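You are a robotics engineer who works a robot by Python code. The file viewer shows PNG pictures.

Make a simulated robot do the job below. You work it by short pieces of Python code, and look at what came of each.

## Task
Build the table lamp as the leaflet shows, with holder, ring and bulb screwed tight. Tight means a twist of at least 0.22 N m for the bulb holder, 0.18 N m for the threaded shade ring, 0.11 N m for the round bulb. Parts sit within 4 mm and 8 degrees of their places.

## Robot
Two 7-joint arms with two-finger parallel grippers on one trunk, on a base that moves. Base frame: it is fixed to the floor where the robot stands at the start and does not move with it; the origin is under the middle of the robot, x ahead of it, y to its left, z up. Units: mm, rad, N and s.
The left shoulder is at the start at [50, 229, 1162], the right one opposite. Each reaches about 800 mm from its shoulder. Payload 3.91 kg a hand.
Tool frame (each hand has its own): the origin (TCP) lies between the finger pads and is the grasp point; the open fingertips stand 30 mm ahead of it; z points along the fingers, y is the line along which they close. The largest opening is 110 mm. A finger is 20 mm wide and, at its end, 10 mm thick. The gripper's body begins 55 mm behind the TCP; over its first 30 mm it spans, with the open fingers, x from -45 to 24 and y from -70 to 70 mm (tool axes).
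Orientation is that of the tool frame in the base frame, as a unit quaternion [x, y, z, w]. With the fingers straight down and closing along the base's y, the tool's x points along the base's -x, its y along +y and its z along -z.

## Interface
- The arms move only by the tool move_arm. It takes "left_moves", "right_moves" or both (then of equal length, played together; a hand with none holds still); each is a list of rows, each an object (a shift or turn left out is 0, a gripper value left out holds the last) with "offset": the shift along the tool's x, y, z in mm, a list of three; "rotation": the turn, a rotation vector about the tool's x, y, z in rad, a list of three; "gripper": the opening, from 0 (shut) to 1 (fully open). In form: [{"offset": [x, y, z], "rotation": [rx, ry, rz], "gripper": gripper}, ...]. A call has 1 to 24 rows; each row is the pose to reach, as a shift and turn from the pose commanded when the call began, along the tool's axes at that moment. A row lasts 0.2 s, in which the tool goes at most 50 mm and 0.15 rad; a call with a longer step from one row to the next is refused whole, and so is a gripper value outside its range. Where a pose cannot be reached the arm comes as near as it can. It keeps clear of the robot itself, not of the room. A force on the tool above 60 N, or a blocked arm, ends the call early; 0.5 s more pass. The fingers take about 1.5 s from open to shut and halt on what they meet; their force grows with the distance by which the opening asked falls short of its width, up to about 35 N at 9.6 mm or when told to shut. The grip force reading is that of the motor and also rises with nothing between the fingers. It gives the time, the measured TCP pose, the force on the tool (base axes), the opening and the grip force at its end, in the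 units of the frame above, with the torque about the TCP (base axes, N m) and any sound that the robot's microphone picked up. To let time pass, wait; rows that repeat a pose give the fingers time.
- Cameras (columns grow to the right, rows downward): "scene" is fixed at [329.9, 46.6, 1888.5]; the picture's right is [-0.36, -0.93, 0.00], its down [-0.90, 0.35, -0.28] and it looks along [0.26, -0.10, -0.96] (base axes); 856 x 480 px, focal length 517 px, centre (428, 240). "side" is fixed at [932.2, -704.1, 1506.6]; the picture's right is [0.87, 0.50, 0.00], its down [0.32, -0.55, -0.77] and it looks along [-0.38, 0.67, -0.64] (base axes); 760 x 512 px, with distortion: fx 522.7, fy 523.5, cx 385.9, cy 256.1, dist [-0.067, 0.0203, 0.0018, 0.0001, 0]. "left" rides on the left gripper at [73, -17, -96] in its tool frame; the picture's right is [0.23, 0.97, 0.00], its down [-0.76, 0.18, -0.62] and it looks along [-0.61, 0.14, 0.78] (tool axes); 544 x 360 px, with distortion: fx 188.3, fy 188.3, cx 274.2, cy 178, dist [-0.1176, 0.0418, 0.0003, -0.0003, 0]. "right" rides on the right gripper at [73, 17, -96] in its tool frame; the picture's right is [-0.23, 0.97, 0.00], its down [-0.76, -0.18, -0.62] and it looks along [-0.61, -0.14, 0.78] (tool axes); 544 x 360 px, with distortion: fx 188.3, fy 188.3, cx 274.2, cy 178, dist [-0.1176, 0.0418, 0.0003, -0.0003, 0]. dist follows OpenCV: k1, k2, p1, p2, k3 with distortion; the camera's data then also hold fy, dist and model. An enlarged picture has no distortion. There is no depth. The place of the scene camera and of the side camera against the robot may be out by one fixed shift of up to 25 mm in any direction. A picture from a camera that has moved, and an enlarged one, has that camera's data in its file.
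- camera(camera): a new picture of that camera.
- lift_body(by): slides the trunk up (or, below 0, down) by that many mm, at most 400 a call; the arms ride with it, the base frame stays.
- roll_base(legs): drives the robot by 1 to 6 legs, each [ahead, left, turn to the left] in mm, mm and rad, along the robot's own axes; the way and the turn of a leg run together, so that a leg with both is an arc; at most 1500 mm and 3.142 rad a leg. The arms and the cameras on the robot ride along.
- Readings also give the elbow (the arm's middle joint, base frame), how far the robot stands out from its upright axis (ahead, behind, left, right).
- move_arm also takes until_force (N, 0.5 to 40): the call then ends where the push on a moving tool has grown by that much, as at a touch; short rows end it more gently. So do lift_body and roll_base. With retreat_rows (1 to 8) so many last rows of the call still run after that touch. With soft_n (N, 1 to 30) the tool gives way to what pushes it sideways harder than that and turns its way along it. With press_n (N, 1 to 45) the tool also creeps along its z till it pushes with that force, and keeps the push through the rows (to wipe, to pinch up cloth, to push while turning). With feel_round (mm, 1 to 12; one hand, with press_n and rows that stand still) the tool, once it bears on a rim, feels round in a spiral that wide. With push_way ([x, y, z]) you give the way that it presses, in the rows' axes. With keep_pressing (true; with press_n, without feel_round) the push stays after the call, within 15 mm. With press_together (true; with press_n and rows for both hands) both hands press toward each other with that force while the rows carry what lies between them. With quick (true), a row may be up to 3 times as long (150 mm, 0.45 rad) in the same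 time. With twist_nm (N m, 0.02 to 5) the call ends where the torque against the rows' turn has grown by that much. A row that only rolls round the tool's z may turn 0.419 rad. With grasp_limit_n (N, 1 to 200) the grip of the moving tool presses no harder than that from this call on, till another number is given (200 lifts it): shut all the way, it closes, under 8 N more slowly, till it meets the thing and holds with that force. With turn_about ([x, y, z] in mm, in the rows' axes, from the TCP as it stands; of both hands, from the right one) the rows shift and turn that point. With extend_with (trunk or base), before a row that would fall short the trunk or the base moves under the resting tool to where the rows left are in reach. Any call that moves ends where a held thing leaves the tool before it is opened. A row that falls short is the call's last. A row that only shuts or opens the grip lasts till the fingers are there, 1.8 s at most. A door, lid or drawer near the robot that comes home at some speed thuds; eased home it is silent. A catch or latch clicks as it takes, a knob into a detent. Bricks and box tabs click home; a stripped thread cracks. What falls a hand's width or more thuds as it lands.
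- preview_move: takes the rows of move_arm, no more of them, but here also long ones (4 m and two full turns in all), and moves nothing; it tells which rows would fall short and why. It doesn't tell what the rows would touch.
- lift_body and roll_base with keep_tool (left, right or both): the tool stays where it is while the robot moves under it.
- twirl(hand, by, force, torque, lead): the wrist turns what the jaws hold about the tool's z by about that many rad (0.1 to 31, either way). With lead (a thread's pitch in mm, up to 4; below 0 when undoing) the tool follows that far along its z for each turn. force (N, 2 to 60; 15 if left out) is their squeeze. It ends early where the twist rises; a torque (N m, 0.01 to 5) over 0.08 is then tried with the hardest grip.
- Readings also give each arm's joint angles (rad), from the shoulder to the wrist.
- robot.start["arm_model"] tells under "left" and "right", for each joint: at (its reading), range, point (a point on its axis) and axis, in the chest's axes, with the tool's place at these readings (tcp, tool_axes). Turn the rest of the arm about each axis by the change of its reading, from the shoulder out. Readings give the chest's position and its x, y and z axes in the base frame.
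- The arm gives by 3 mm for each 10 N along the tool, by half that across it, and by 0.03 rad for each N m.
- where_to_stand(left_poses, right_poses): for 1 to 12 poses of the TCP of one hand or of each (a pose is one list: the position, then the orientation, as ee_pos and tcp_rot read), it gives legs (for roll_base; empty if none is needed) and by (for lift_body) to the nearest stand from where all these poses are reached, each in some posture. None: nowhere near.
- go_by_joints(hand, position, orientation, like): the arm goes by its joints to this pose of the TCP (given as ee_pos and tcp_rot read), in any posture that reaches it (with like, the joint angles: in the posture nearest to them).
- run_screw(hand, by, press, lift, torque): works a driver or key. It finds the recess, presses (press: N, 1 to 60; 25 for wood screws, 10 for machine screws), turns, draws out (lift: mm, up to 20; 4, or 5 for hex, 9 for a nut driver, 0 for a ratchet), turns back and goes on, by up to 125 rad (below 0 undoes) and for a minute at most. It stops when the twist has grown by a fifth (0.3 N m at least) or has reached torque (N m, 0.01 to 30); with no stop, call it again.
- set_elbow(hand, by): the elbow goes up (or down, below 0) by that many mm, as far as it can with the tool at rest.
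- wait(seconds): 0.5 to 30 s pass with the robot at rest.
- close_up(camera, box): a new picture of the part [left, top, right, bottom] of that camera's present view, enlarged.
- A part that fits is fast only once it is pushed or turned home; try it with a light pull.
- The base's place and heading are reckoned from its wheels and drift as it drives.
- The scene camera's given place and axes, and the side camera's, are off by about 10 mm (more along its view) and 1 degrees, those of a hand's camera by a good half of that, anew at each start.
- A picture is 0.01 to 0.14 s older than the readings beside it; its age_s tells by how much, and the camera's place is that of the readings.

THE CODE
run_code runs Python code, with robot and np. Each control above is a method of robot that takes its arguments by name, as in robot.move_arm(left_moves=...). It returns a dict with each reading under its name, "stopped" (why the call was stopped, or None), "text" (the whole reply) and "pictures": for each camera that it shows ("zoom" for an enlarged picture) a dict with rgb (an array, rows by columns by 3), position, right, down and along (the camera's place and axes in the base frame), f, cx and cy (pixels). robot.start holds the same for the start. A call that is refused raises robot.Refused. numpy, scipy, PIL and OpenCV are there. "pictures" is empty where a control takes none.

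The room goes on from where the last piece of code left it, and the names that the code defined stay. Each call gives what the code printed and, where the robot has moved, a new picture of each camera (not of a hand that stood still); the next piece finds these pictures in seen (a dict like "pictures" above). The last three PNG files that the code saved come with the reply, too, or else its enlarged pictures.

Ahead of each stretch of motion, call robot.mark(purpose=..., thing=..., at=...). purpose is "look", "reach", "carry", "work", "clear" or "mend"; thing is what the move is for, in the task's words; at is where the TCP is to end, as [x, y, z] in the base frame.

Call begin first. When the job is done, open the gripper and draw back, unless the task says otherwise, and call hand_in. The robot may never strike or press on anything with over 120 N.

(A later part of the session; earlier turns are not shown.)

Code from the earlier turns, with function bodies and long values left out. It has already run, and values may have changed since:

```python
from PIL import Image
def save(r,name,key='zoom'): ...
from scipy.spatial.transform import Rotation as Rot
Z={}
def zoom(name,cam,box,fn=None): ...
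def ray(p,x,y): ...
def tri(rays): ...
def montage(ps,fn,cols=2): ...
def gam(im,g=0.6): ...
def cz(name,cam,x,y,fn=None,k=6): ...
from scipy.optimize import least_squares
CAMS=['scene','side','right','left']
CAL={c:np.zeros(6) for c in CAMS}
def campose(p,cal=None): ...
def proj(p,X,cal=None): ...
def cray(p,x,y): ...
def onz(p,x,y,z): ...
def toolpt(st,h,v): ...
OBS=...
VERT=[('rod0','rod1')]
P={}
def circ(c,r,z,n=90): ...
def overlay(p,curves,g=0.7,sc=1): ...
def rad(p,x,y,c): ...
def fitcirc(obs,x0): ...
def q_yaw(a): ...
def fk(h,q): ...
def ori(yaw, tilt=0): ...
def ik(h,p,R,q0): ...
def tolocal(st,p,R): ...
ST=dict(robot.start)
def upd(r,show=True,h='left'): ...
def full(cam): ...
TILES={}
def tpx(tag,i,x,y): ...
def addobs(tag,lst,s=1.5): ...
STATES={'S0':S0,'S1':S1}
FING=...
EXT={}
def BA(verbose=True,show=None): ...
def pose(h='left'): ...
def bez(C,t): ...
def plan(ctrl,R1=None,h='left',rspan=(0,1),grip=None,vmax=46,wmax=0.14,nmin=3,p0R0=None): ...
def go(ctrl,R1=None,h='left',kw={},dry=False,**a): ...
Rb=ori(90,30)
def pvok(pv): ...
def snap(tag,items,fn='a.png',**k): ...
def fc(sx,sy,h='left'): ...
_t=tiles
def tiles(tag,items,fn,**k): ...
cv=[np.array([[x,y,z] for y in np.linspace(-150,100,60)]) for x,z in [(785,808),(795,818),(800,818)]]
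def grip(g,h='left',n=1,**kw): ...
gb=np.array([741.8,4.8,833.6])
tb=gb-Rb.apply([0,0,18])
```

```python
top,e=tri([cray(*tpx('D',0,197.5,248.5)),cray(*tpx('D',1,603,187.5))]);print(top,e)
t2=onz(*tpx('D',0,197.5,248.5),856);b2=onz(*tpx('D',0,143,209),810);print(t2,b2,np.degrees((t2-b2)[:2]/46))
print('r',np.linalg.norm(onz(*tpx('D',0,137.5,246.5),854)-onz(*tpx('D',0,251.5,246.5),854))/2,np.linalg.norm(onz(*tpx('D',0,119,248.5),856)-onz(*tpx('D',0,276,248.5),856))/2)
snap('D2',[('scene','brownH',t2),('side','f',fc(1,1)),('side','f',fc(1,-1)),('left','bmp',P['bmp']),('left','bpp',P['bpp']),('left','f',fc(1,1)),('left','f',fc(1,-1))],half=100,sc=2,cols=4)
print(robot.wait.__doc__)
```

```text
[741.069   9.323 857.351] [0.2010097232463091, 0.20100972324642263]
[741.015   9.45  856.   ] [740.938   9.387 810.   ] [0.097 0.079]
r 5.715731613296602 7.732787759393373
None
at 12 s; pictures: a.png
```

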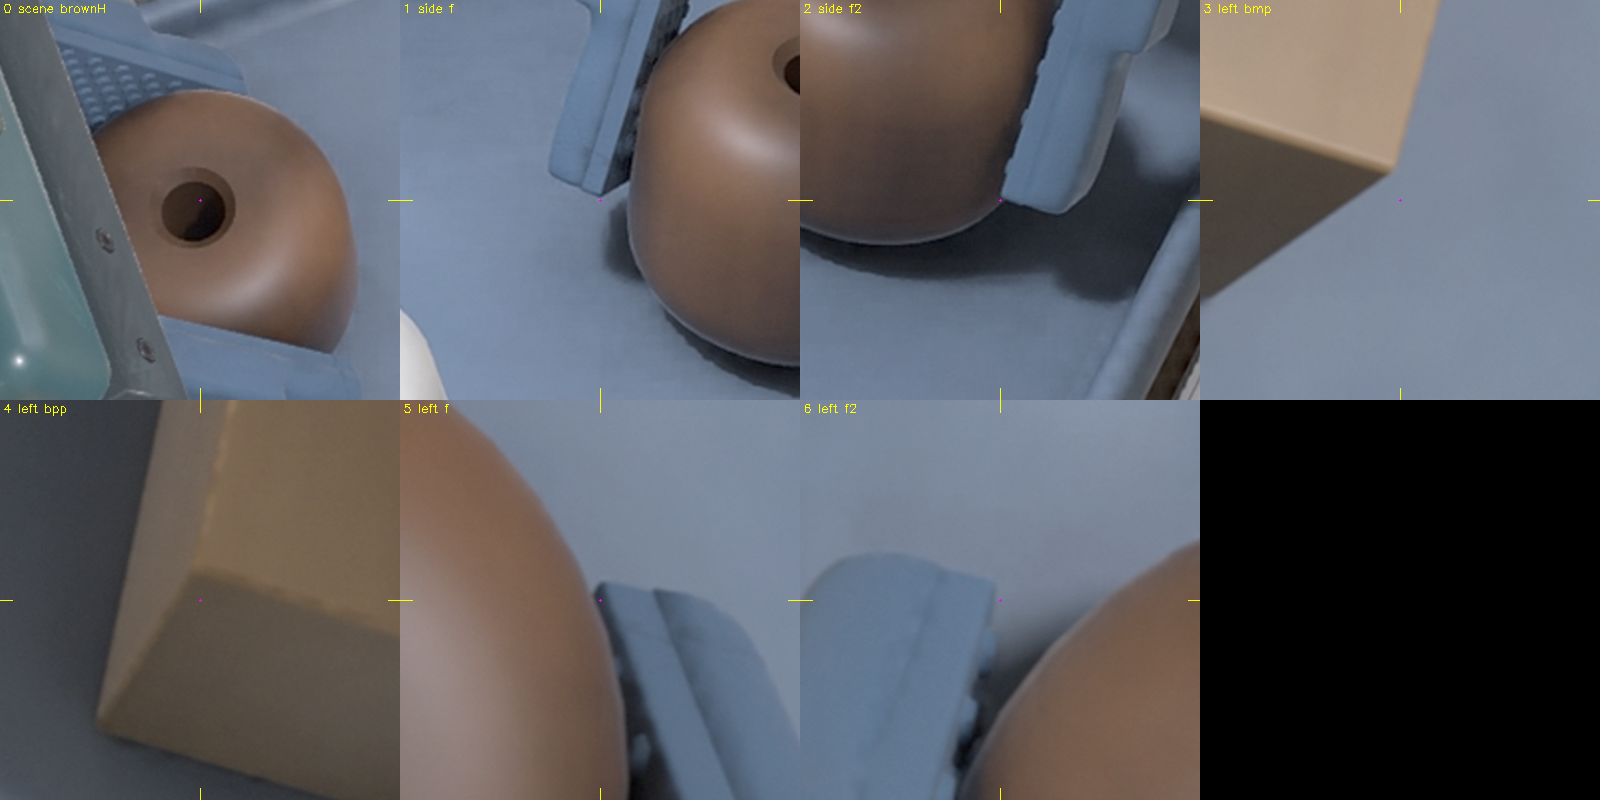

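```python
for x in TILES['D2']: Z[x[0]]['st']='D'
for n in ['L0_h','A_left_green','C_left_green','C3_left_holder','D_left_brownH','D2_left_bmp']:
    p=Z[n];s=STATES[p['st']];R=Rot.from_quat(s['left_tcp_rot'])
    print(n,R.inv().apply(p['position']-s['left_ee_pos']),R.inv().apply(p['along']),R.inv().apply(p['right']))
addobs('D',[(0,197.5,248.5),(1,603,187.5)])
addobs('D2',[(0,194,207),(3,1393,168),(4,196,568,3)])
for i,x,y,sx,sy,sg in [(1,600,197,1,1,2),(2,1001,198,1,-1,2),(5,603,581,1,1,4),(6,998,582,1,-1,4)]: FING.append((*tpx('D2',i,x,y),'D','left',sx,sy,sg))
BA(show=['green','holder','brownH','red','ring','spider','rod0','rod1','bmp','bpp','bmm0'])
```

```text
L0_h [ 71.3 -17.9 -95.8] [-0.606  0.14   0.783] [0.227 0.974 0.001]
A_left_green [ 73.    -14.876 -98.2  ] [-0.608  0.142  0.781] [ 0.227  0.974 -0.   ]
C_left_green [ 72.526 -15.852 -96.019] [-0.609  0.142  0.781] [ 0.227  0.974 -0.   ]
C3_left_holder [ 72.526 -15.852 -96.019] [-0.609  0.142  0.781] [ 0.227  0.974 -0.   ]
D_left_brownH [ 73.382 -17.581 -95.802] [-0.607  0.141  0.782] [0.228 0.974 0.002]
D2_left_bmp [ 73.382 -17.581 -95.802] [-0.607  0.141  0.782] [0.228 0.974 0.002]
scene [ 3.7 29.8 -4.7] [ 5.4 -8.3 -3.2] sd [2.5 2.3 1.3] [2.5 2.6 1.4]
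side [-3.3  9.7  2.1] [ -5.4  -9.9 -14.5] sd [1.  1.5 1.4] [1.4 1.1 1.1]
right [ 0.4  9.9 -7.7] [ 4.2 -6.1 -4.3] sd [1.9 1.7 1.6] [0.5 0.7 0.9]
left [ 1.7 -2.5 -9.2] [-2.7 -0.5  8. ] sd [2.2 1.3 1.5] [0.3 0.6 0.8]
green [528.8 -20.1 853.4] sd [0.5 0.5 0.8] [[-1.3, -0.1], [0.6, 0.7], [-0.1, -0.3], [-0.4, 0.4], [-1.4, -0.9], [-0.0, 0.3]]
holder [529.5 -99.3 863.7] sd [0.5 0.5 0.8] [[0.4, -0.2], [-0.3, -0.0], [0.4, -0.7], [0.3, 0.9], [0.3, 0.1]]
red [672.2 308.  832.2] sd [0.7 0.9 1.2] [[-0.1, -0.0], [0.4, -0.5], [-0.4, -0.6]]
ring [593.3 295.6 825.5] sd [0.8 0.8 1.5] [[-0.1, 0.6], [0.9, 3.0], [-1.6, -1.3]]
bpp [728.2 -84.  827.8] sd [0.5 0.5 0.9] [[0.0, 0.2], [-0.4, -0.2], [-1.4, -0.5], [-0.0, 0.2]]
bmp [678.7 -84.8 827.7] sd [0.4 0.5 0.9] [[0.5, -0.5], [-0.2, -0.3], [-0.9, 0.2], [-1.1, -0.4], [0.8, 1.0]]
bmm0 [ 679.5 -134.1  808.2] sd [0.5 0.6 1. ] [[-0.8, -0.6], [-0.9, 0.1], [-0.2, -0.1]]
rod0 [ 754.5 -386.5  833.7] sd [0.6 0.5 1. ] [[1.1, -1.0], [0.3, -0.4], [-0.3, 0.3], [2.3, -0.9], [-1.5, -2.3]]
rod1 [ 754.5 -386.5  964.9] sd [0.6 0.5 0.9] [[1.7, 0.5], [0.8, -0.8], [0.6, -1.5], [0.3, 1.8]]
spider [594.2 128.7 839.7] sd [1.5 1.  4.6] [[-0.1, 0.2], [-0.0, 0.2]]
brownH [740.5  10.7 856. ] sd [0.5 0.6 1. ] [[-0.0, 0.0], [-0.3, 0.0], [-0.2, -0.2]]
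fing [[-0.1, -0.6], [1.5, 0.6], [2.5, -2.2], [-0.1, -1.0], [0.2, -1.4], [0.6, -1.5], [1.4, -0.5], [1.3, 0.1], [-3.9, -1.1], [-3.6, -7.4], [2.4, -11.5], [0.6, -5.4], [9.9, -8.3], [8.4, -4.2], [-1.1, 2.0], [0.1, 1.8], [-0.6, 1.9], [-2.2, -0.3], [-1.3, -0.2], [-0.1, -0.4], [-0.6, -0.0], [-0.5, -1.0], [2.9, 1.1], [-0.2, -1.0], [-0.9, -1.5], [-0.7, 5.4], [-0.3, 4.4]]
drift [-1.631 -2.902  0.001] fg [-0.23   0.58  -0.607] {('C', 'left'): [-0.1, -0.1, 0.0, 0.3, 0.0, 0.3], ('D', 'left'): [0.1, 0.1, -0.7, -0.4, 0.6, -0.3], ('S0', 'left'): [0.6, -0.9, 0.6, 0.3, 0.1, -0.3], ('S0', 'right'): [-0.1, -0.1, 0.5, -0.3, -0.1, 0.2], ('S1', 'left'): [-1.0, 1.0, -0.0, -0.1, -0.6, 0.1], ('S1', 'right'): [0.1, 0.0, -0.5, 0.2, 0.0, -0.1]}
at 12 s; pictures: none, as the robot has not moved
```

```python
CT={'left':np.array([72.7,-16.9,-96.2]),'right':np.array([72.7,16.9,-96.2])}
def BA(verbose=True,show=None):
    names=[k for k in OBS if len(OBS[k])>1]
    X0=[P[k] if k in P else tri([cray(n,x,y) for n,x,y,*_ in OBS[k]])[0] for k in names]
    hp=sorted({(Z[o[0]]['st'],Z[o[0]]['cam']) for k in names for o in OBS[k] if Z[o[0]]['cam'] in('left','right')}|{(f[3],f[4]) for f in FING})
    camtcp={}
    for n,p in Z.items():
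        if p['cam'] in CT and (p.get('st'),p['cam']) in hp:
            camtcp[(p['st'],p['cam'])]=p['position']-Rot.from_quat(STATES[p['st']][p['cam']+'_tcp_rot']).apply(CT[p['cam']])
    n0=24+3*len(names)
    x0=np.concatenate([CAL[c] for c in CAMS]+X0+[np.zeros(6+6*len(hp))])
    def unpack(x): return {c:x[6*i:6*i+6] for i,c in enumerate(CAMS)},{k:x[24+3*i:27+3*i] for i,k in enumerate(names)},x[n0:n0+3],x[n0+3:n0+6],{k:x[n0+6+6*i:n0+12+6*i] for i,k in enumerate(hp)}
    def res(x,pr=False):
        cal,pts,dr,fg,hn=unpack(x);r=[];T={};off={}
        for (s,h),e in hn.items():
            c=np.array(STATES[s][h+'_ee_pos']);R=Rot.from_rotvec(e[:3]).as_matrix();t=c-R@c+e[3:]
            if s=='S0':
                Rz=Rot.from_euler('z',dr[2]).as_matrix();R=Rz@R;t=Rz@t+[dr[0],dr[1],0]
            T[(s,h)]=(R,t);off[(s,h)]=camtcp.get((s,h),c)-c
        def pj(n,X):
            p=Z[n]
            if p['cam'] in CT:
                R,t=T[(p['st'],p['cam'])];X=R.T@(X-t)+off[(p['st'],p['cam'])]
            return proj(p,X,cal)
        for k in names:
            es=[(pj(n,pts[k])-[u,v],(s[0] if s else 1.5)) for n,u,v,*s in OBS[k]]
            for e,s in es: r+=list(e/s)
            if pr and (show is None or k in show): print(k,np.round(pts[k],1),'sd',np.round(sd[24+3*names.index(k):][:3],1),[list(np.round(e,1)) for e,s in es] if verbose else '')
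        fe=[]
        for n,u,v,s,h,sx,sy,sg in FING:
            X=toolpt(STATES[s],h,[sx*(10+fg[0]),sy*(STATES[s][h+'_finger_gap']/2+fg[1]),30+fg[2]]);R,t=T[(s,h)]
            e=pj(n,R@X+t)-[u,v];r+=list(e/sg);fe.append(list(np.round(e,1)))
        if pr and verbose: print('fing',fe)
        for c in CAMS:
            fx=c in('scene','side')
            r+=list(cal[c][:3]/(0.015 if fx else 0.008));r+=list(cal[c][3:]/(18 if fx else 5))
        for a,b in VERT: r+=list((pts[a]-pts[b])[:2]/0.3)
        r+=list(dr/[10,10,.02])+list(fg/0.7)
        for k,e in hn.items(): r+=list(e[:3]/0.0012)+list(e[3:]/0.9)+list((e[3:]-off[k])/0.9)
        if pr and verbose:
            print('drift',dr,'fg',fg)
            for k,e in hn.items(): print(k,np.round(e[:3]*1e3,1),'vs tcp',np.round(e[3:],1),'vs cam',np.round(e[3:]-off[k],1))
        return np.array(r)
    s=least_squares(res,x0,loss='soft_l1',f_scale=2,x_scale='jac',max_nfev=15)
    cal,pts,dr,fg,hn=unpack(s.x);CAL.update(cal);P.update(pts);EXT.update(dr=dr,fg=fg,hn=hn)
    sd=np.sqrt(np.diag(np.linalg.inv(s.jac.T@s.jac)))
    for i,c in enumerate(CAMS): print(c,np.round(cal[c][:3]*1e3,1),np.round(cal[c][3:],1),'sd',np.round(sd[6*i:6*i+3]*1e3,1),np.round(sd[6*i+3:6*i+6],1))
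    res(s.x,True)
BA(show=['green','holder','brownH','red','ring','spider','rod0','rod1','bmm0'])
p,R=pose();pt=p+EXT['hn'][('D','left')][3:]
btop=R.inv().apply(P['brownH']-pt);print('top in tool',btop)
Rg=R
tgt=np.array([*P['rod1'][:2],P['rod1'][2]+48+12])-Rg.apply(btop);print(tgt)
robot.mark(purpose='carry',thing='brown piece of the lamp stem',at=(tgt-[0,0,143]).round().tolist())
go([p+[0,0,150],[735,-120,1075],tgt+[0,0,45],tgt],Rg,dry=True)
```

```text
scene [ 4.  30.4 -4. ] [ 4.8 -8.4 -2.8] sd [2.5 2.2 1.3] [2.5 2.6 1.4]
side [-2.9  9.5  2.5] [ -4.9  -9.2 -15.2] sd [1.1 1.6 1.4] [1.4 1.2 1.2]
right [-0.   9.7 -6.4] [ 3.4 -6.5 -3.5] sd [2.  1.8 1.7] [0.5 0.7 0.8]
left [-2.9 -0.9 -8.7] [-3.5 -1.4  7.6] sd [2.2 1.4 1.5] [0.3 0.6 0.7]
green [529.2 -20.3 853.6] sd [0.5 0.5 0.8] [[-0.9, 0.1], [0.7, 0.1], [-0.1, 0.1], [-0.6, 0.5], [-0.0, -1.2], [-0.2, -0.5]]
holder [530.  -99.5 863.7] sd [0.5 0.5 0.8] [[1.0, -0.3], [-0.2, -0.3], [0.5, -0.4], [0.0, 0.6], [0.2, 0.4]]
red [672.9 307.4 832.2] sd [0.8 0.9 1.2] [[0.4, -0.1], [0.5, -0.1], [0.4, -0.3]]
ring [594.4 295.4 824.7] sd [0.9 0.8 1.4] [[-0.1, 0.2], [0.3, 0.7], [-0.5, -0.4]]
bmm0 [ 679.9 -134.4  808. ] sd [0.6 0.6 1. ] [[-0.8, -0.5], [-0.8, 0.1], [-0.3, -0.1]]
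rod0 [ 754.9 -386.7  833.2] sd [0.7 0.6 1. ] [[0.7, -0.8], [0.4, -0.4], [0.0, -0.0], [0.5, -1.1], [-1.4, -2.2]]
rod1 [ 754.9 -386.7  964. ] sd [0.6 0.6 0.9] [[1.0, 1.3], [0.6, -0.1], [0.3, -0.2], [0.2, 1.3]]
spider [596.1 128.9 834.8] sd [1.4 1.  4.5] [[0.1, -0.1], [0.0, -0.1]]
brownH [741.   10.6 855.7] sd [0.5 0.6 1. ] [[0.1, -0.2], [0.1, 0.1], [-0.7, 0.0]]
fing [[0.1, -0.0], [1.2, 0.9], [1.8, -1.5], [0.0, -0.0], [-0.1, -0.4], [-0.0, -0.4], [1.1, 0.2], [0.5, -0.4], [-3.1, -1.6], [-2.7, -9.3], [-0.2, -0.5], [-1.7, 1.5], [-0.2, -0.7], [0.3, 0.0], [-0.1, -0.0], [0.5, -0.6], [-0.4, -0.1], [-0.9, 0.3], [-0.6, -0.3], [-0.1, 0.1], [-0.5, -0.4], [-0.2, -0.6], [-0.4, 0.6], [-0.7, -0.0], [-0.4, -0.3], [0.3, 0.4], [-0.6, -0.8]]
drift [-1.744 -2.801  0.001] fg [-0.335  0.748 -0.277]
('C', 'left') [-0.2 -0.1 -0. ] vs tcp [-0.4 -0.1  0. ] vs cam [ 0.6 -0.1  0.3]
('D', 'left') [ 0.1 -0.1 -0.2] vs tcp [ 0.2 -0.  -0.2] vs cam [-0.4  0.8 -0.2]
('S0', 'left') [ 0.1 -0.4  0.3] vs tcp [ 1.  -0.4 -0.2] vs cam [-0.4  0.6  0.2]
('S0', 'right') [-0.1 -0.1  0.4] vs tcp [-0.2 -0.5  0.2] vs cam [-0.3  0.3  0.8]
('S1', 'left') [-0.2  0.4  0.2] vs tcp [-0.1  0.5  0.4] vs cam [-0.2 -1.6 -1.6]
('S1', 'right') [ 0.2  0.  -0.4] vs tcp [ 0.3 -0.2 -0.4] vs cam [-0.   0.5  0.1]
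top in tool [ 7.751 -0.048 -2.132]
[ 754.763 -381.081 1018.288]
13 [[ 741.   15.  869.]
 [ 740.    8.  907.]
 [ 740.  -12.  947.]
 [ 740.  -42.  980.]
 [ 741.  -79. 1006.]
 [ 742. -120. 1024.]
 [ 743. -163. 1037.]
 [ 745. -207. 1045.]
 [ 747. -252. 1049.]
 [ 749. -297. 1048.]
 [ 752. -342. 1042.]
 [ 754. -374. 1030.]
 [ 755. -381. 1018.]] every row is in reach
at 12 s; pictures: scene, side
```

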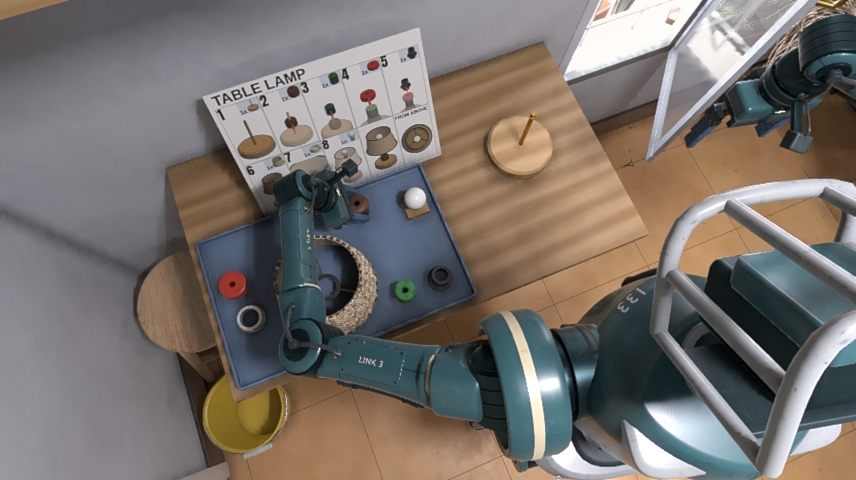

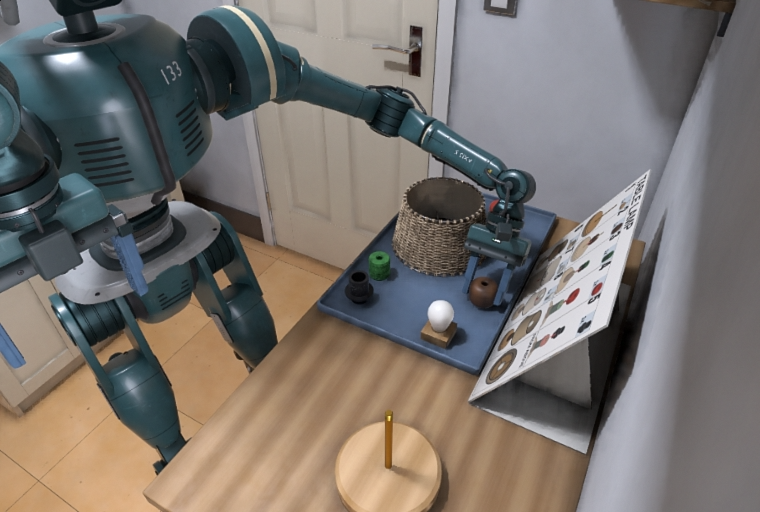

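```python
def fixpos(p):
    if p['cam'] in CT:
        a=toolpt(ST,p['cam'],CT[p['cam']])
        p['position_raw']=p['position'];p['position']=0.75*a+0.25*np.array(p['position'])
    return p
_zoom=zoom;_full=full
def zoom(*a,**k): return fixpos(_zoom(*a,**k))
def full(c): return fixpos(_full(c))
def rest():
    r=robot.camera(camera='left');ks=[k for k in r if k in robot.start and k not in('pictures','text','stopped')]
    return ks
go([p+[0,0,150],[735,-120,1075],tgt+[0,0,45],tgt],Rg)
print(rest(),(pose()[1]*Rg.inv()).as_rotvec())
X=toolpt(ST,'left',btop);print(X)
snap('E',[('left','bE',X),('side','bE',X),('right','bE',X),('scene','bE',X),('side','rod1',P['rod1']),('right','rod1',P['rod1'])],half=100,sc=2,cols=3)
```

```text
t 14.7 stop: None | pos [754.5, -384.2, 1015.5] rot [0.684, -0.682, 0.184, 0.183] F [0.3, 0.4, -1.0] T [0.0, 0.02, 0.01] gap 53.3 gf 20.3 q [1.093, 0.286, -0.923, 1.346, -1.888, 1.452, -0.539]
    ["left joints allow a turn about the tool's z of: [2.443, -4.014]"]
[] [-0.003 -0.008  0.002]
[ 754.562 -389.839 1021.229]
at 15 s; pictures: scene, left, side, a.png
```

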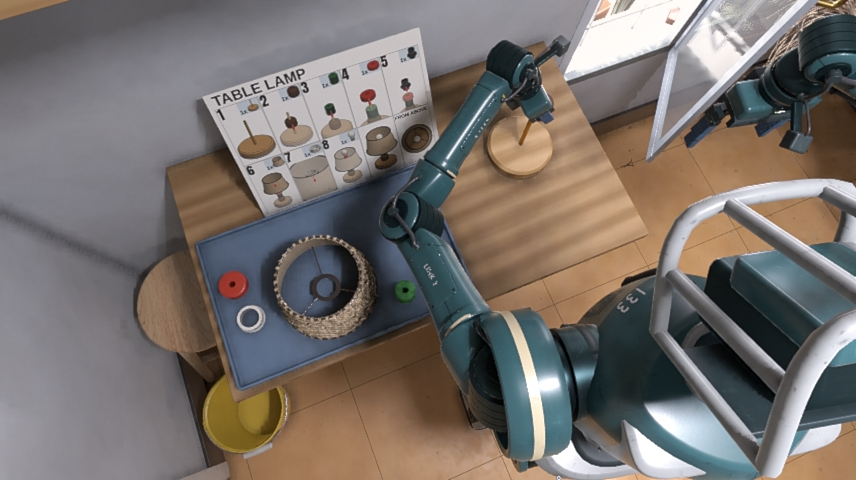

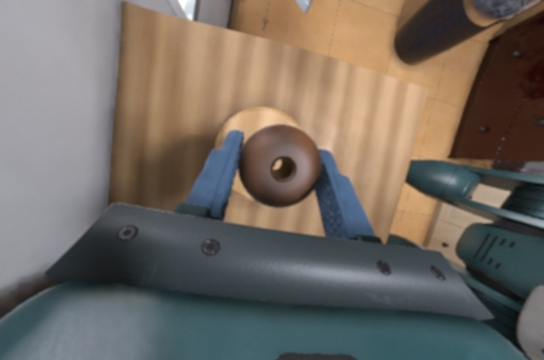

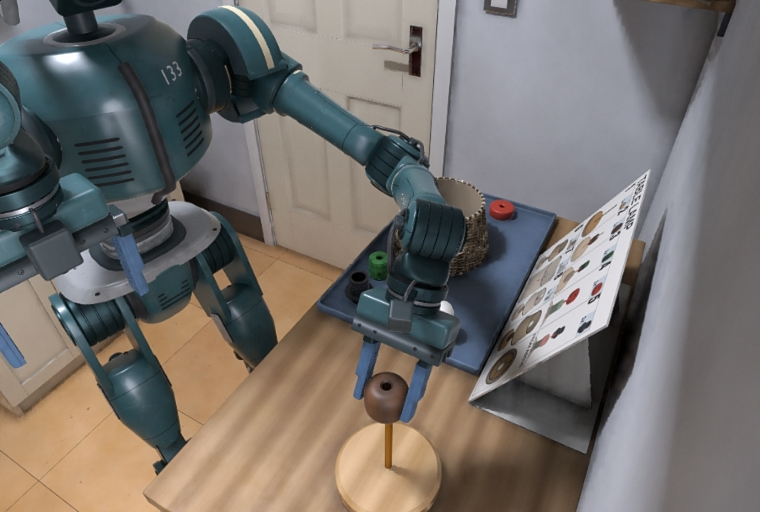

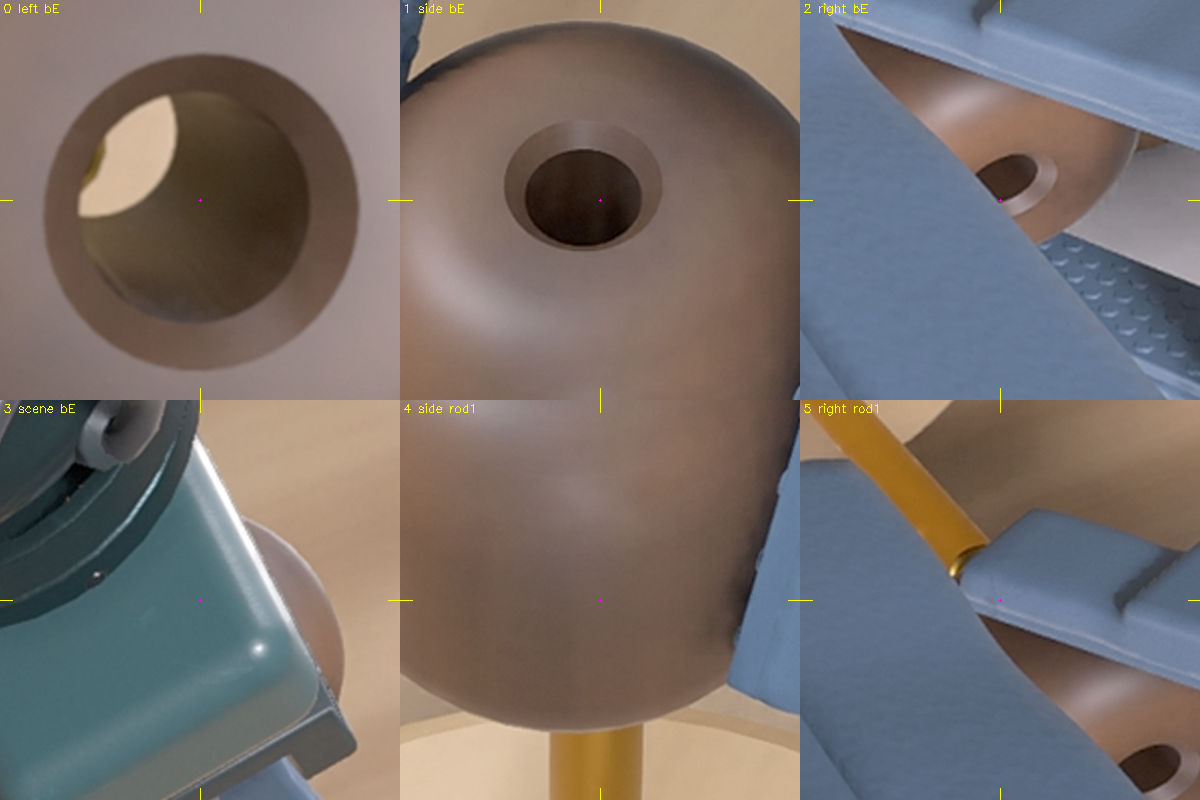

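```python
print(tri([cray(*tpx('E',1,583.5,185.5)),cray(*tpx('E',2,1010,184))]))
print(tri([cray(*tpx('E',1,583.5,185.5)),cray(*tpx('E',0,201,212))]))
t=onz(*tpx('E',0,201,212),1021.5);b=onz(*tpx('E',0,96,135),975.5);print(t,b)
for q in [(105,150),(97,175),(83,191)]:
    x=onz(*tpx('E',0,*q),960);print(x,x[:2]-P['rod1'][:2],np.linalg.norm(x[:2]-P['rod1'][:2]))
rb=[np.linalg.norm(onz('si_base',*q,833.2)[:2]-P['rod0'][:2]) for q in [(155,320),(589,320),(450,124),(290,125)]];print(rb)
zoom('E_base','left',[200,95,350,245]);Z['E_base']['st']='E'
Image.fromarray(overlay('E_base',[circ(P['rod0'],np.mean(rb),833.2),circ(P['rod1'],5,962,30)],sc=2)).save('a.png')
snap('E2',[('left','tc',P['tc']),('side','f',fc(1,1)),('side','f',fc(1,-1)),('right','f',fc(1,1))],'b.png')
for x in TILES['E2']: Z[x[0]]['st']='E'
```

```text
(array([ 751.973, -388.152, 1020.373]), [0.34511447236130455, 0.34511447236136533])
(array([ 753.668, -389.648, 1022.353]), [0.9539407647988102, 0.9539407647985383])
[ 754.438 -389.31  1021.5  ] [ 754.221 -389.109  975.5  ]
[ 751.289 -387.175  960.   ] [-3.57 -0.44] 3.596755688912995
[ 751.494 -385.194  960.   ] [-3.365  1.541] 3.701115984108974
[ 752.291 -383.792  960.   ] [-2.568  2.944] 3.9061812597232373
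[68.94314690013871, 68.70669670641477, 69.16835906313365, 69.13306365265507]
at 15 s; pictures: a.png, b.png
```

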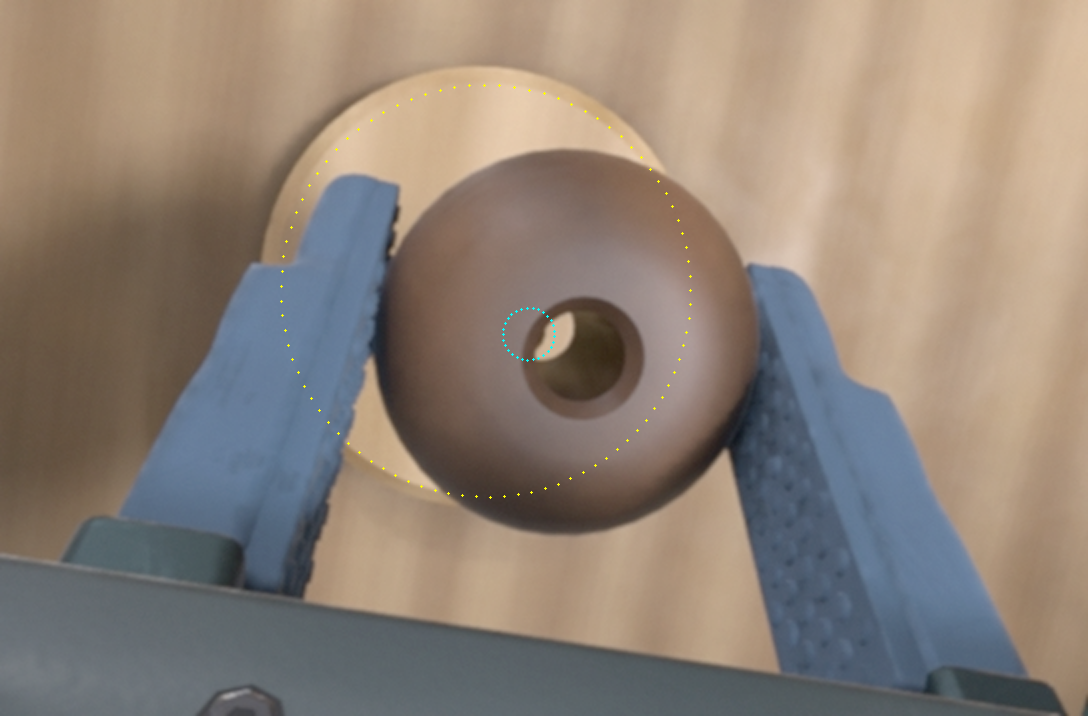

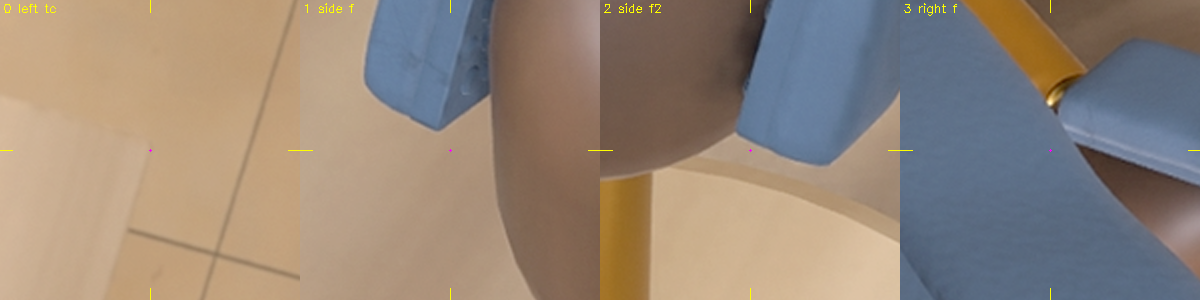

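```python
def rel(ds,h='left',R=None,grip=None,rots=None,**kw):
    R=R or pose(h)[1]
    rows=[{'offset':R.inv().apply(np.array(d,float)).tolist()} for d in ds]
    if grip is not None:
        for r in rows: r['gripper']=float(grip)
    if rots is not None:
        for r,v in zip(rows,rots): r['rotation']=R.inv().apply(np.array(v,float)).tolist()
    return upd(robot.move_arm(**{h+'_moves':rows},**kw),h=h)
dx,dy=2.5,1.8
Rm=Rot.concatenate([Rg,pose()[1]]).mean()
rel([[dx,dy,-z] for z in (2,6,12,20,40,60,80,100,120,132,137,140,143)],R=Rm,until_force=5)
X=toolpt(ST,'left',btop);print(X)
snap('F',[('left','rod1',P['rod1']),('side','bE',X),('right','bE',X),('side','rod1',P['rod1'])],half=200,sc=1,cols=2)
```

```text
t 21.5 stop: stopped in row 13 (left hand): the force on the tool changed by as much as was asked; the commanded pose now lies on the row's line, as far along as the tool got | pos [755.2, -381.7, 876.3] rot [0.684, -0.682, 0.184, 0.183] F [-0.3, 1.1, 0.1] T [0.02, 0.01, -0.03] gap 53.3 gf 20.5 q [0.918, 0.255, -1.009, 1.154, -1.95, 1.197, -0.728]
    ["left joints allow a turn about the tool's z of: [2.269, -4.189]", "stopped in row 13 (left hand): the force on the tool changed by as much as was asked; the commanded pose now lies on the row's line, as far along as the tool got"]
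[ 755.262 -387.339  882.029]
at 22 s; pictures: scene, left, side, a.png
```

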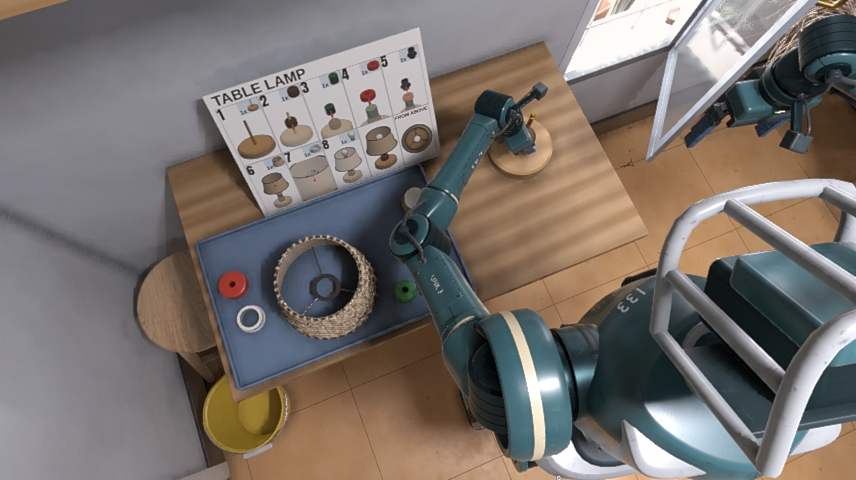

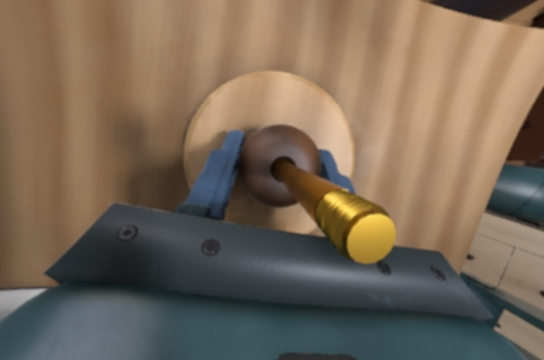

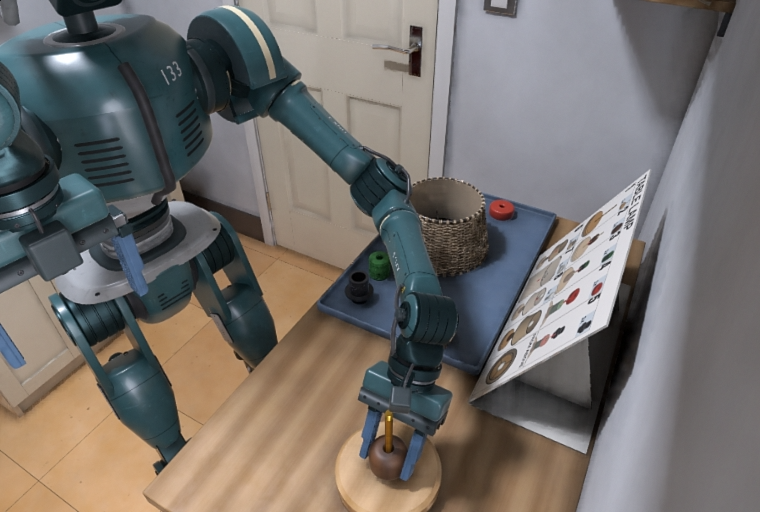

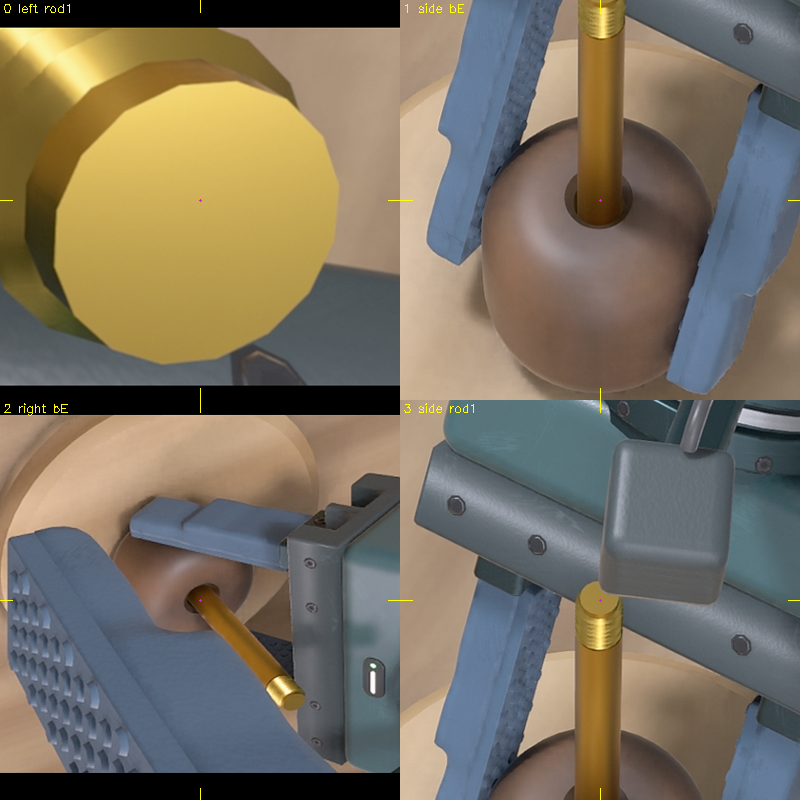

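```python
addobs('F',[(0,196.5,222.5,3)])
R90=ori(90)
p,R=pose();tg=np.array([*P['green'][:2],851.6])
robot.mark(purpose='clear',thing='brown piece of the lamp stem',at=(p+[0,50,85]).round().tolist())
grip(68/110)
robot.mark(purpose='reach',thing='green piece of the lamp stem',at=tg.round().tolist())
ctrl=[p+[0,60,95],p+[0,110,130],[545,-60,1010],tg+[0,0,120],tg+[0,0,50]]
print(np.round(plan(ctrl,R90,rspan=(.2,.85))[1]))
go(ctrl,R90,rspan=(.2,.85))
print(tg+[0,0,50],(pose()[1]*R90.inv()).as_rotvec())
snap('G',[('left','green',P['green']),('side','green',P['green']),('side','f',fc(1,1)),('side','f',fc(1,-1)),('side','rod1',P['rod1']),('right','rod1',P['rod1']),('scene','rod1',P['rod1']),('side','btop',np.array([*P['rod1'][:2],881.3]))])
```

```text
t 22.1 stop: None | pos [753.8, -381.1, 875.4] rot [0.684, -0.682, 0.184, 0.183] F [0.1, 0.0, -0.6] T [0.02, 0.0, 0.02] gap 67.9 gf 0.1 q [0.915, 0.258, -1.009, 1.161, -1.95, 1.197, -0.724]
    ['left_mean force: [-0.2, -0.07, 0.19]', 'right_mean force: [-0.03, 0.31, -0.35]', "left joints allow a turn about the tool's z of: [2.269, -4.189]"]
[[ 754. -371.  891.]
 [ 752. -347.  922.]
 [ 742. -314.  950.]
 [ 723. -277.  969.]
 [ 699. -240.  981.]
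 [ 673. -204.  987.]
 [ 645. -168.  989.]
 [ 617. -132.  988.]
 [ 589.  -97.  982.]
 [ 561.  -63.  971.]
 [ 538.  -33.  947.]
 [ 530.  -21.  916.]
 [ 529.  -20.  902.]]
t 25.1 stop: None | pos [532.6, -20.2, 904.5] rot [-0.706, 0.708, 0.004, 0.001] F [0.3, -0.2, -0.3] T [0.01, 0.01, -0.03] gap 67.9 gf 0.1 q [0.513, 1.499, -1.028, 2.361, -1.995, 1.272, -0.468]
    ["left joints allow a turn about the tool's z of: [2.443, -3.491]"]
[529.2   -20.265 901.6  ] [ 0.007  0.004 -0.003]
at 25 s; pictures: scene, left, side, a.png
```

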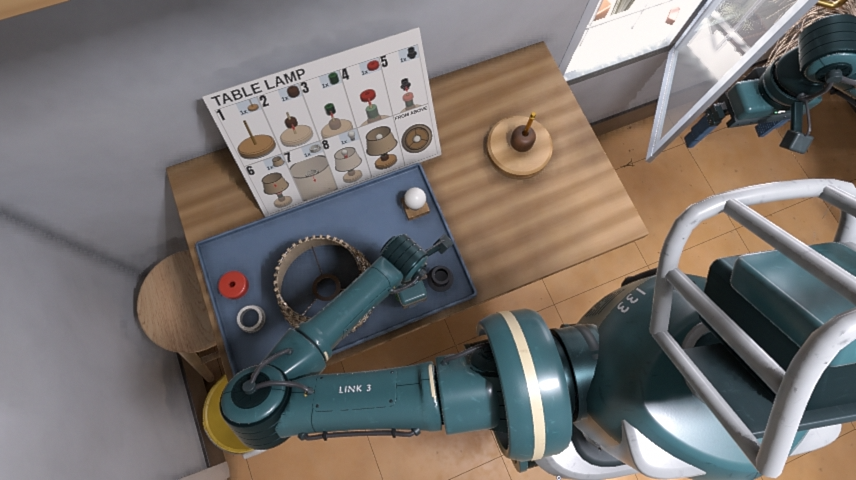

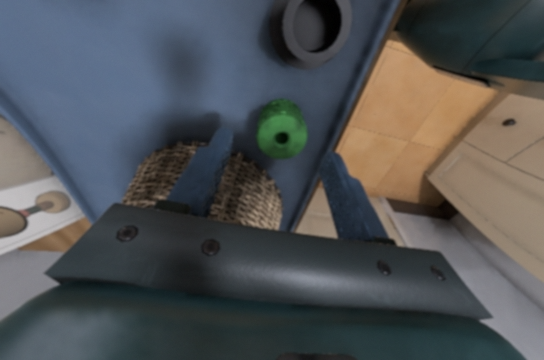

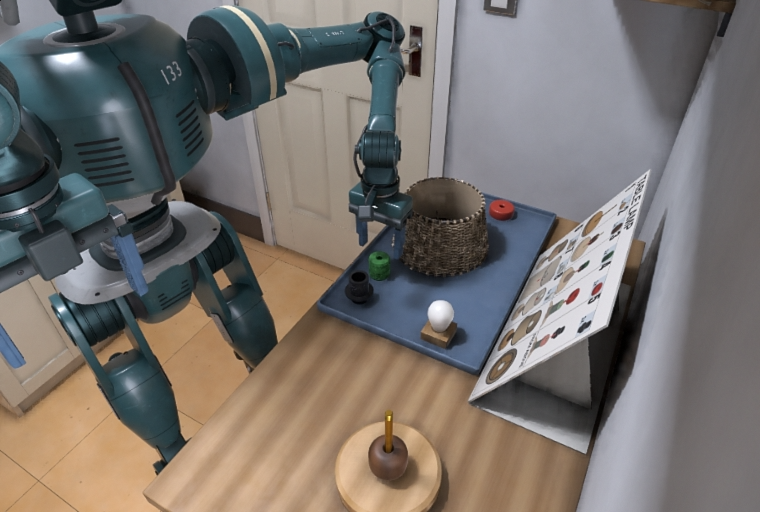

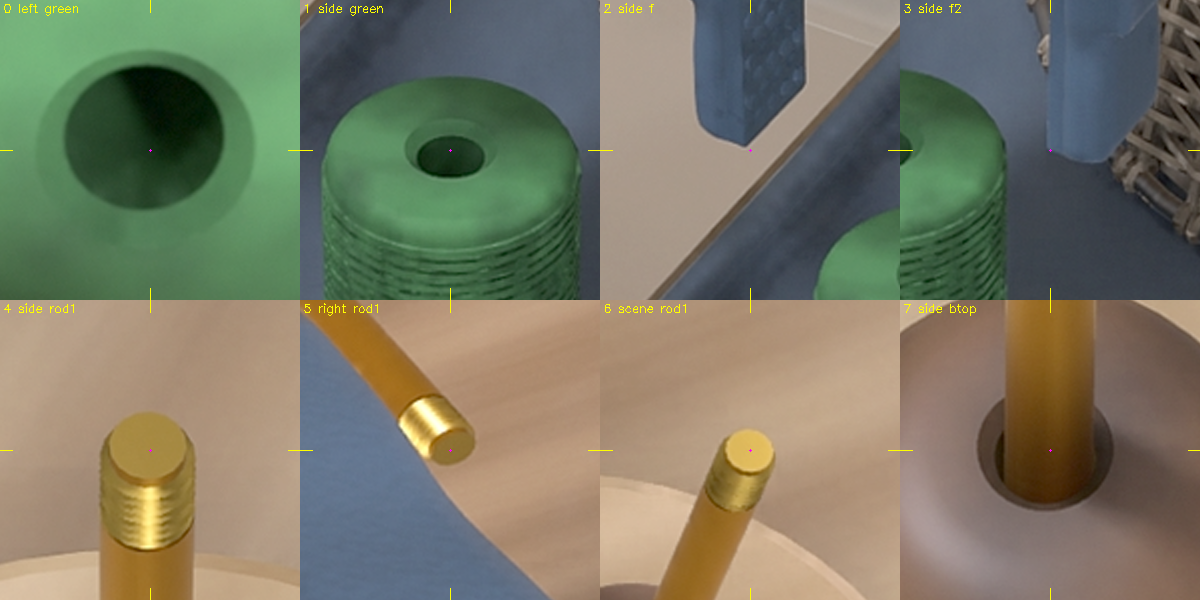

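```python
CMDR={'left':Rot.from_rotvec([.0045,.004,-.0045])*R90,'right':Rot.from_quat(ST['right_tcp_rot'])}
def send(rows,h='left',**kw):
    r=upd(robot.move_arm(**{h+'_moves':rows},**kw),h=h)
    rv=rows[-1].get('rotation',[0,0,0])
    if r['stopped'] and np.linalg.norm(np.array(rv)-rows[0].get('rotation',[0,0,0]))>1e-6: CMDR[h]=pose(h)[1]
    else: CMDR[h]=CMDR[h]*Rot.from_rotvec(rv)
    e=(pose(h)[1]*CMDR[h].inv()).as_rotvec()
    if np.linalg.norm(e)>0.02: print('cmd reset',e);CMDR[h]=pose(h)[1]
    return r
def go(ctrl,R1=None,h='left',kw={},dry=False,p0=None,**a):
    rows,PP=plan(ctrl,R1,h,p0R0=(pose(h)[0] if p0 is None else np.array(p0,float),CMDR[h]),**a)
    pv=robot.preview_move(**{h+'_moves':rows[:24]})
    if dry: print(len(rows),np.round(PP),pv['text']);return pv
    assert len(rows)<=24,len(rows)
    assert pvok(pv),pv['text']
    r=send(rows,h,**kw);print('   err',np.round(pose(h)[0]-PP[-1],1),(pose(h)[1]*CMDR[h].inv()).as_rotvec());return r
def rel(ds,h='left',grip=None,rots=None,**kw):
    R=CMDR[h]
    rows=[{'offset':R.inv().apply(np.array(d,float)).tolist()} for d in ds]
    if grip is not None:
        for r in rows: r['gripper']=float(grip)
    if rots is not None:
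        for r,v in zip(rows,rots): r['rotation']=R.inv().apply(np.array(v,float)).tolist()
    return send(rows,h,**kw)
addobs('G',[(0,146,150,3)])
go([tg+[0,0,35],tg],R90,p0=[531.9,-20.2,904.5],vmax=24,grip=60/110)
assert np.linalg.norm(ST['left_force'])<3
grip(0)
snap('H',[('left','gH',P['green']),('side','gH',P['green']),('side','f',fc(1,1)),('side','f',fc(1,-1))],half=100,cols=2)
```

```text
t 26.4 stop: None | pos [527.9, -20.4, 852.2] rot [-0.706, 0.708, -0.001, 0.002] F [0.5, -0.1, 1.0] T [0.02, 0.01, 0.02] gap 61.1 gf 0.0 q [0.424, 1.424, -1.098, 2.272, -2.145, 1.178, -0.449]
    ["left joints allow a turn about the tool's z of: [2.443, -3.491]"]
   err [-1.3 -0.1  0.6] [ 0.001 -0.004 -0.003]
t 27.5 stop: None | pos [527.9, -20.2, 852.2] rot [-0.706, 0.708, -0.001, 0.002] F [0.0, 0.7, 0.0] T [-0.01, 0.01, 0.02] gap 39.8 gf 22.8 q [0.424, 1.424, -1.098, 2.272, -2.145, 1.176, -0.449]
    ['left_mean force: [0.31, 0.02, 0.03]', 'right_mean force: [0.08, -0.2, -0.15]', "left joints allow a turn about the tool's z of: [2.443, -3.491]"]
at 28 s; pictures: scene, left, side, a.png
```

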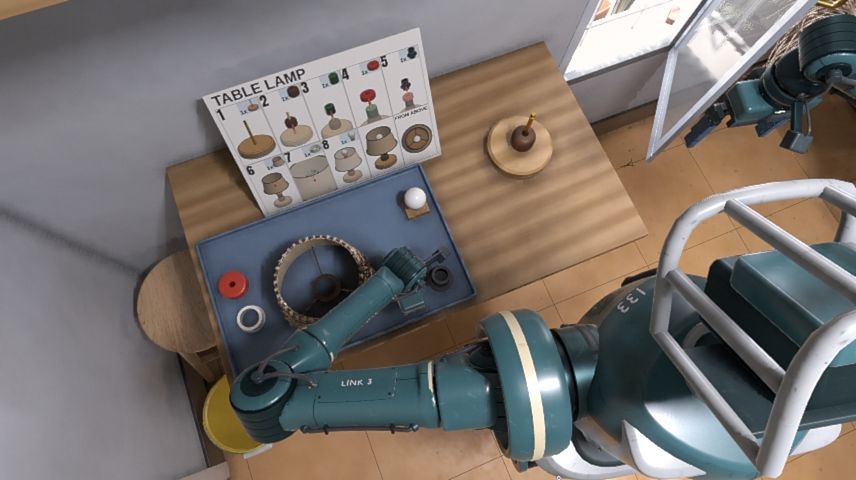

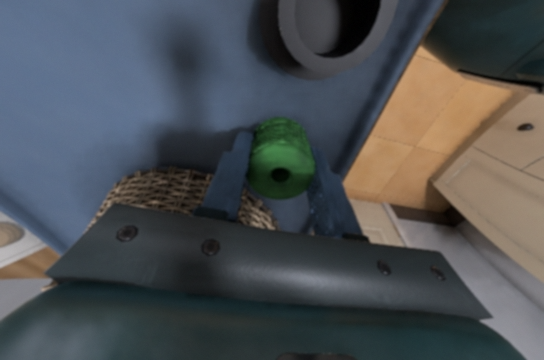

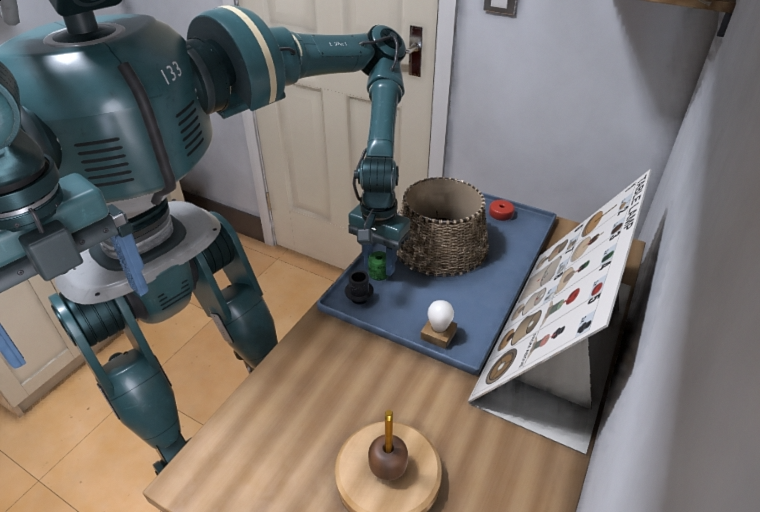

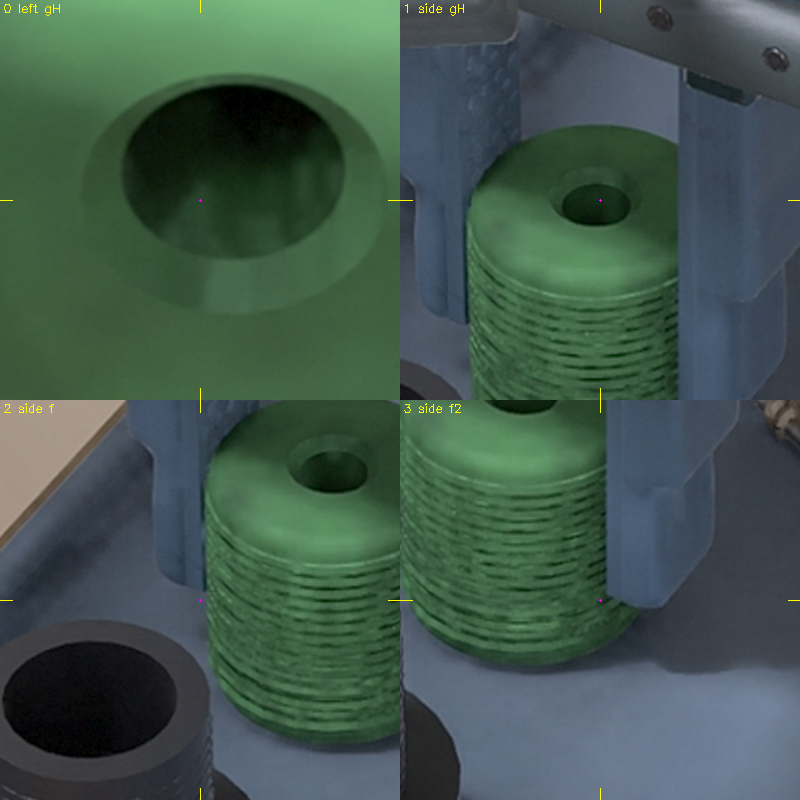

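```python
def intool(tp,ztool,h='left'):
    o,d=cray(*tp);p=Z[tp[0]];s=STATES[p['st']];R=Rot.from_quat(s[h+'_tcp_rot'])
    o=R.inv().apply(o-p['position'])+CT[h];d=R.inv().apply(d)
    return o+d*(ztool-o[2])/d[2]
gtop=intool(tpx('H',0,234,193),-1.3);print(gtop)
p,R=pose()
tgt=np.array([*P['rod1'][:2],P['rod1'][2]+45.6+11])-R90.apply(gtop)
robot.mark(purpose='carry',thing='green piece of the lamp stem',at=[755,-387,926])
ctrl=[p+[0,0,140],[640,-160,1070],tgt+[0,0,50],tgt]
print(np.round(plan(ctrl,R90)[1]))
go(ctrl,R90)
X=toolpt(ST,'left',gtop);print(X)
snap('I',[('left','gI',X),('side','gI',X),('right','gI',X),('side','f',fc(1,1)),('side','f',fc(1,-1)),('right','f',fc(1,1))],half=100,sc=2,cols=3)
zoom('I_base','left',[190,10,370,190]);Z['I_base']['st']='I'
Image.fromarray(overlay('I_base',[circ(P['rod0'],69,833.2),circ(P['rod1'],7.7,881.2,30)],sc=2)).save('b.png')
```

```text
[ 1.095  0.163 -1.3  ]
[[ 529.  -21.  870.]
 [ 535.  -29.  906.]
 [ 548.  -47.  942.]
 [ 566.  -72.  972.]
 [ 586. -102.  996.]
 [ 608. -135. 1014.]
 [ 630. -169. 1028.]
 [ 652. -205. 1038.]
 [ 674. -241. 1046.]
 [ 696. -278. 1049.]
 [ 717. -316. 1049.]
 [ 738. -353. 1044.]
 [ 752. -380. 1031.]
 [ 755. -386. 1019.]]
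t 30.7 stop: None | pos [755.2, -382.7, 1021.6] rot [-0.706, 0.708, -0.001, 0.003] F [0.3, -0.2, 0.1] T [0.01, -0.02, -0.02] gap 39.9 gf 22.5 q [1.466, 0.096, -1.407, 1.033, -1.744, 1.649, -0.454]
    ["left joints allow a turn about the tool's z of: [2.443, -3.491]"]
   err [0.2 2.9 2.3] [ 0.003 -0.006 -0.003]
[ 755.027 -383.798 1022.896]
at 31 s; pictures: scene, left, side, a.png, b.png
```

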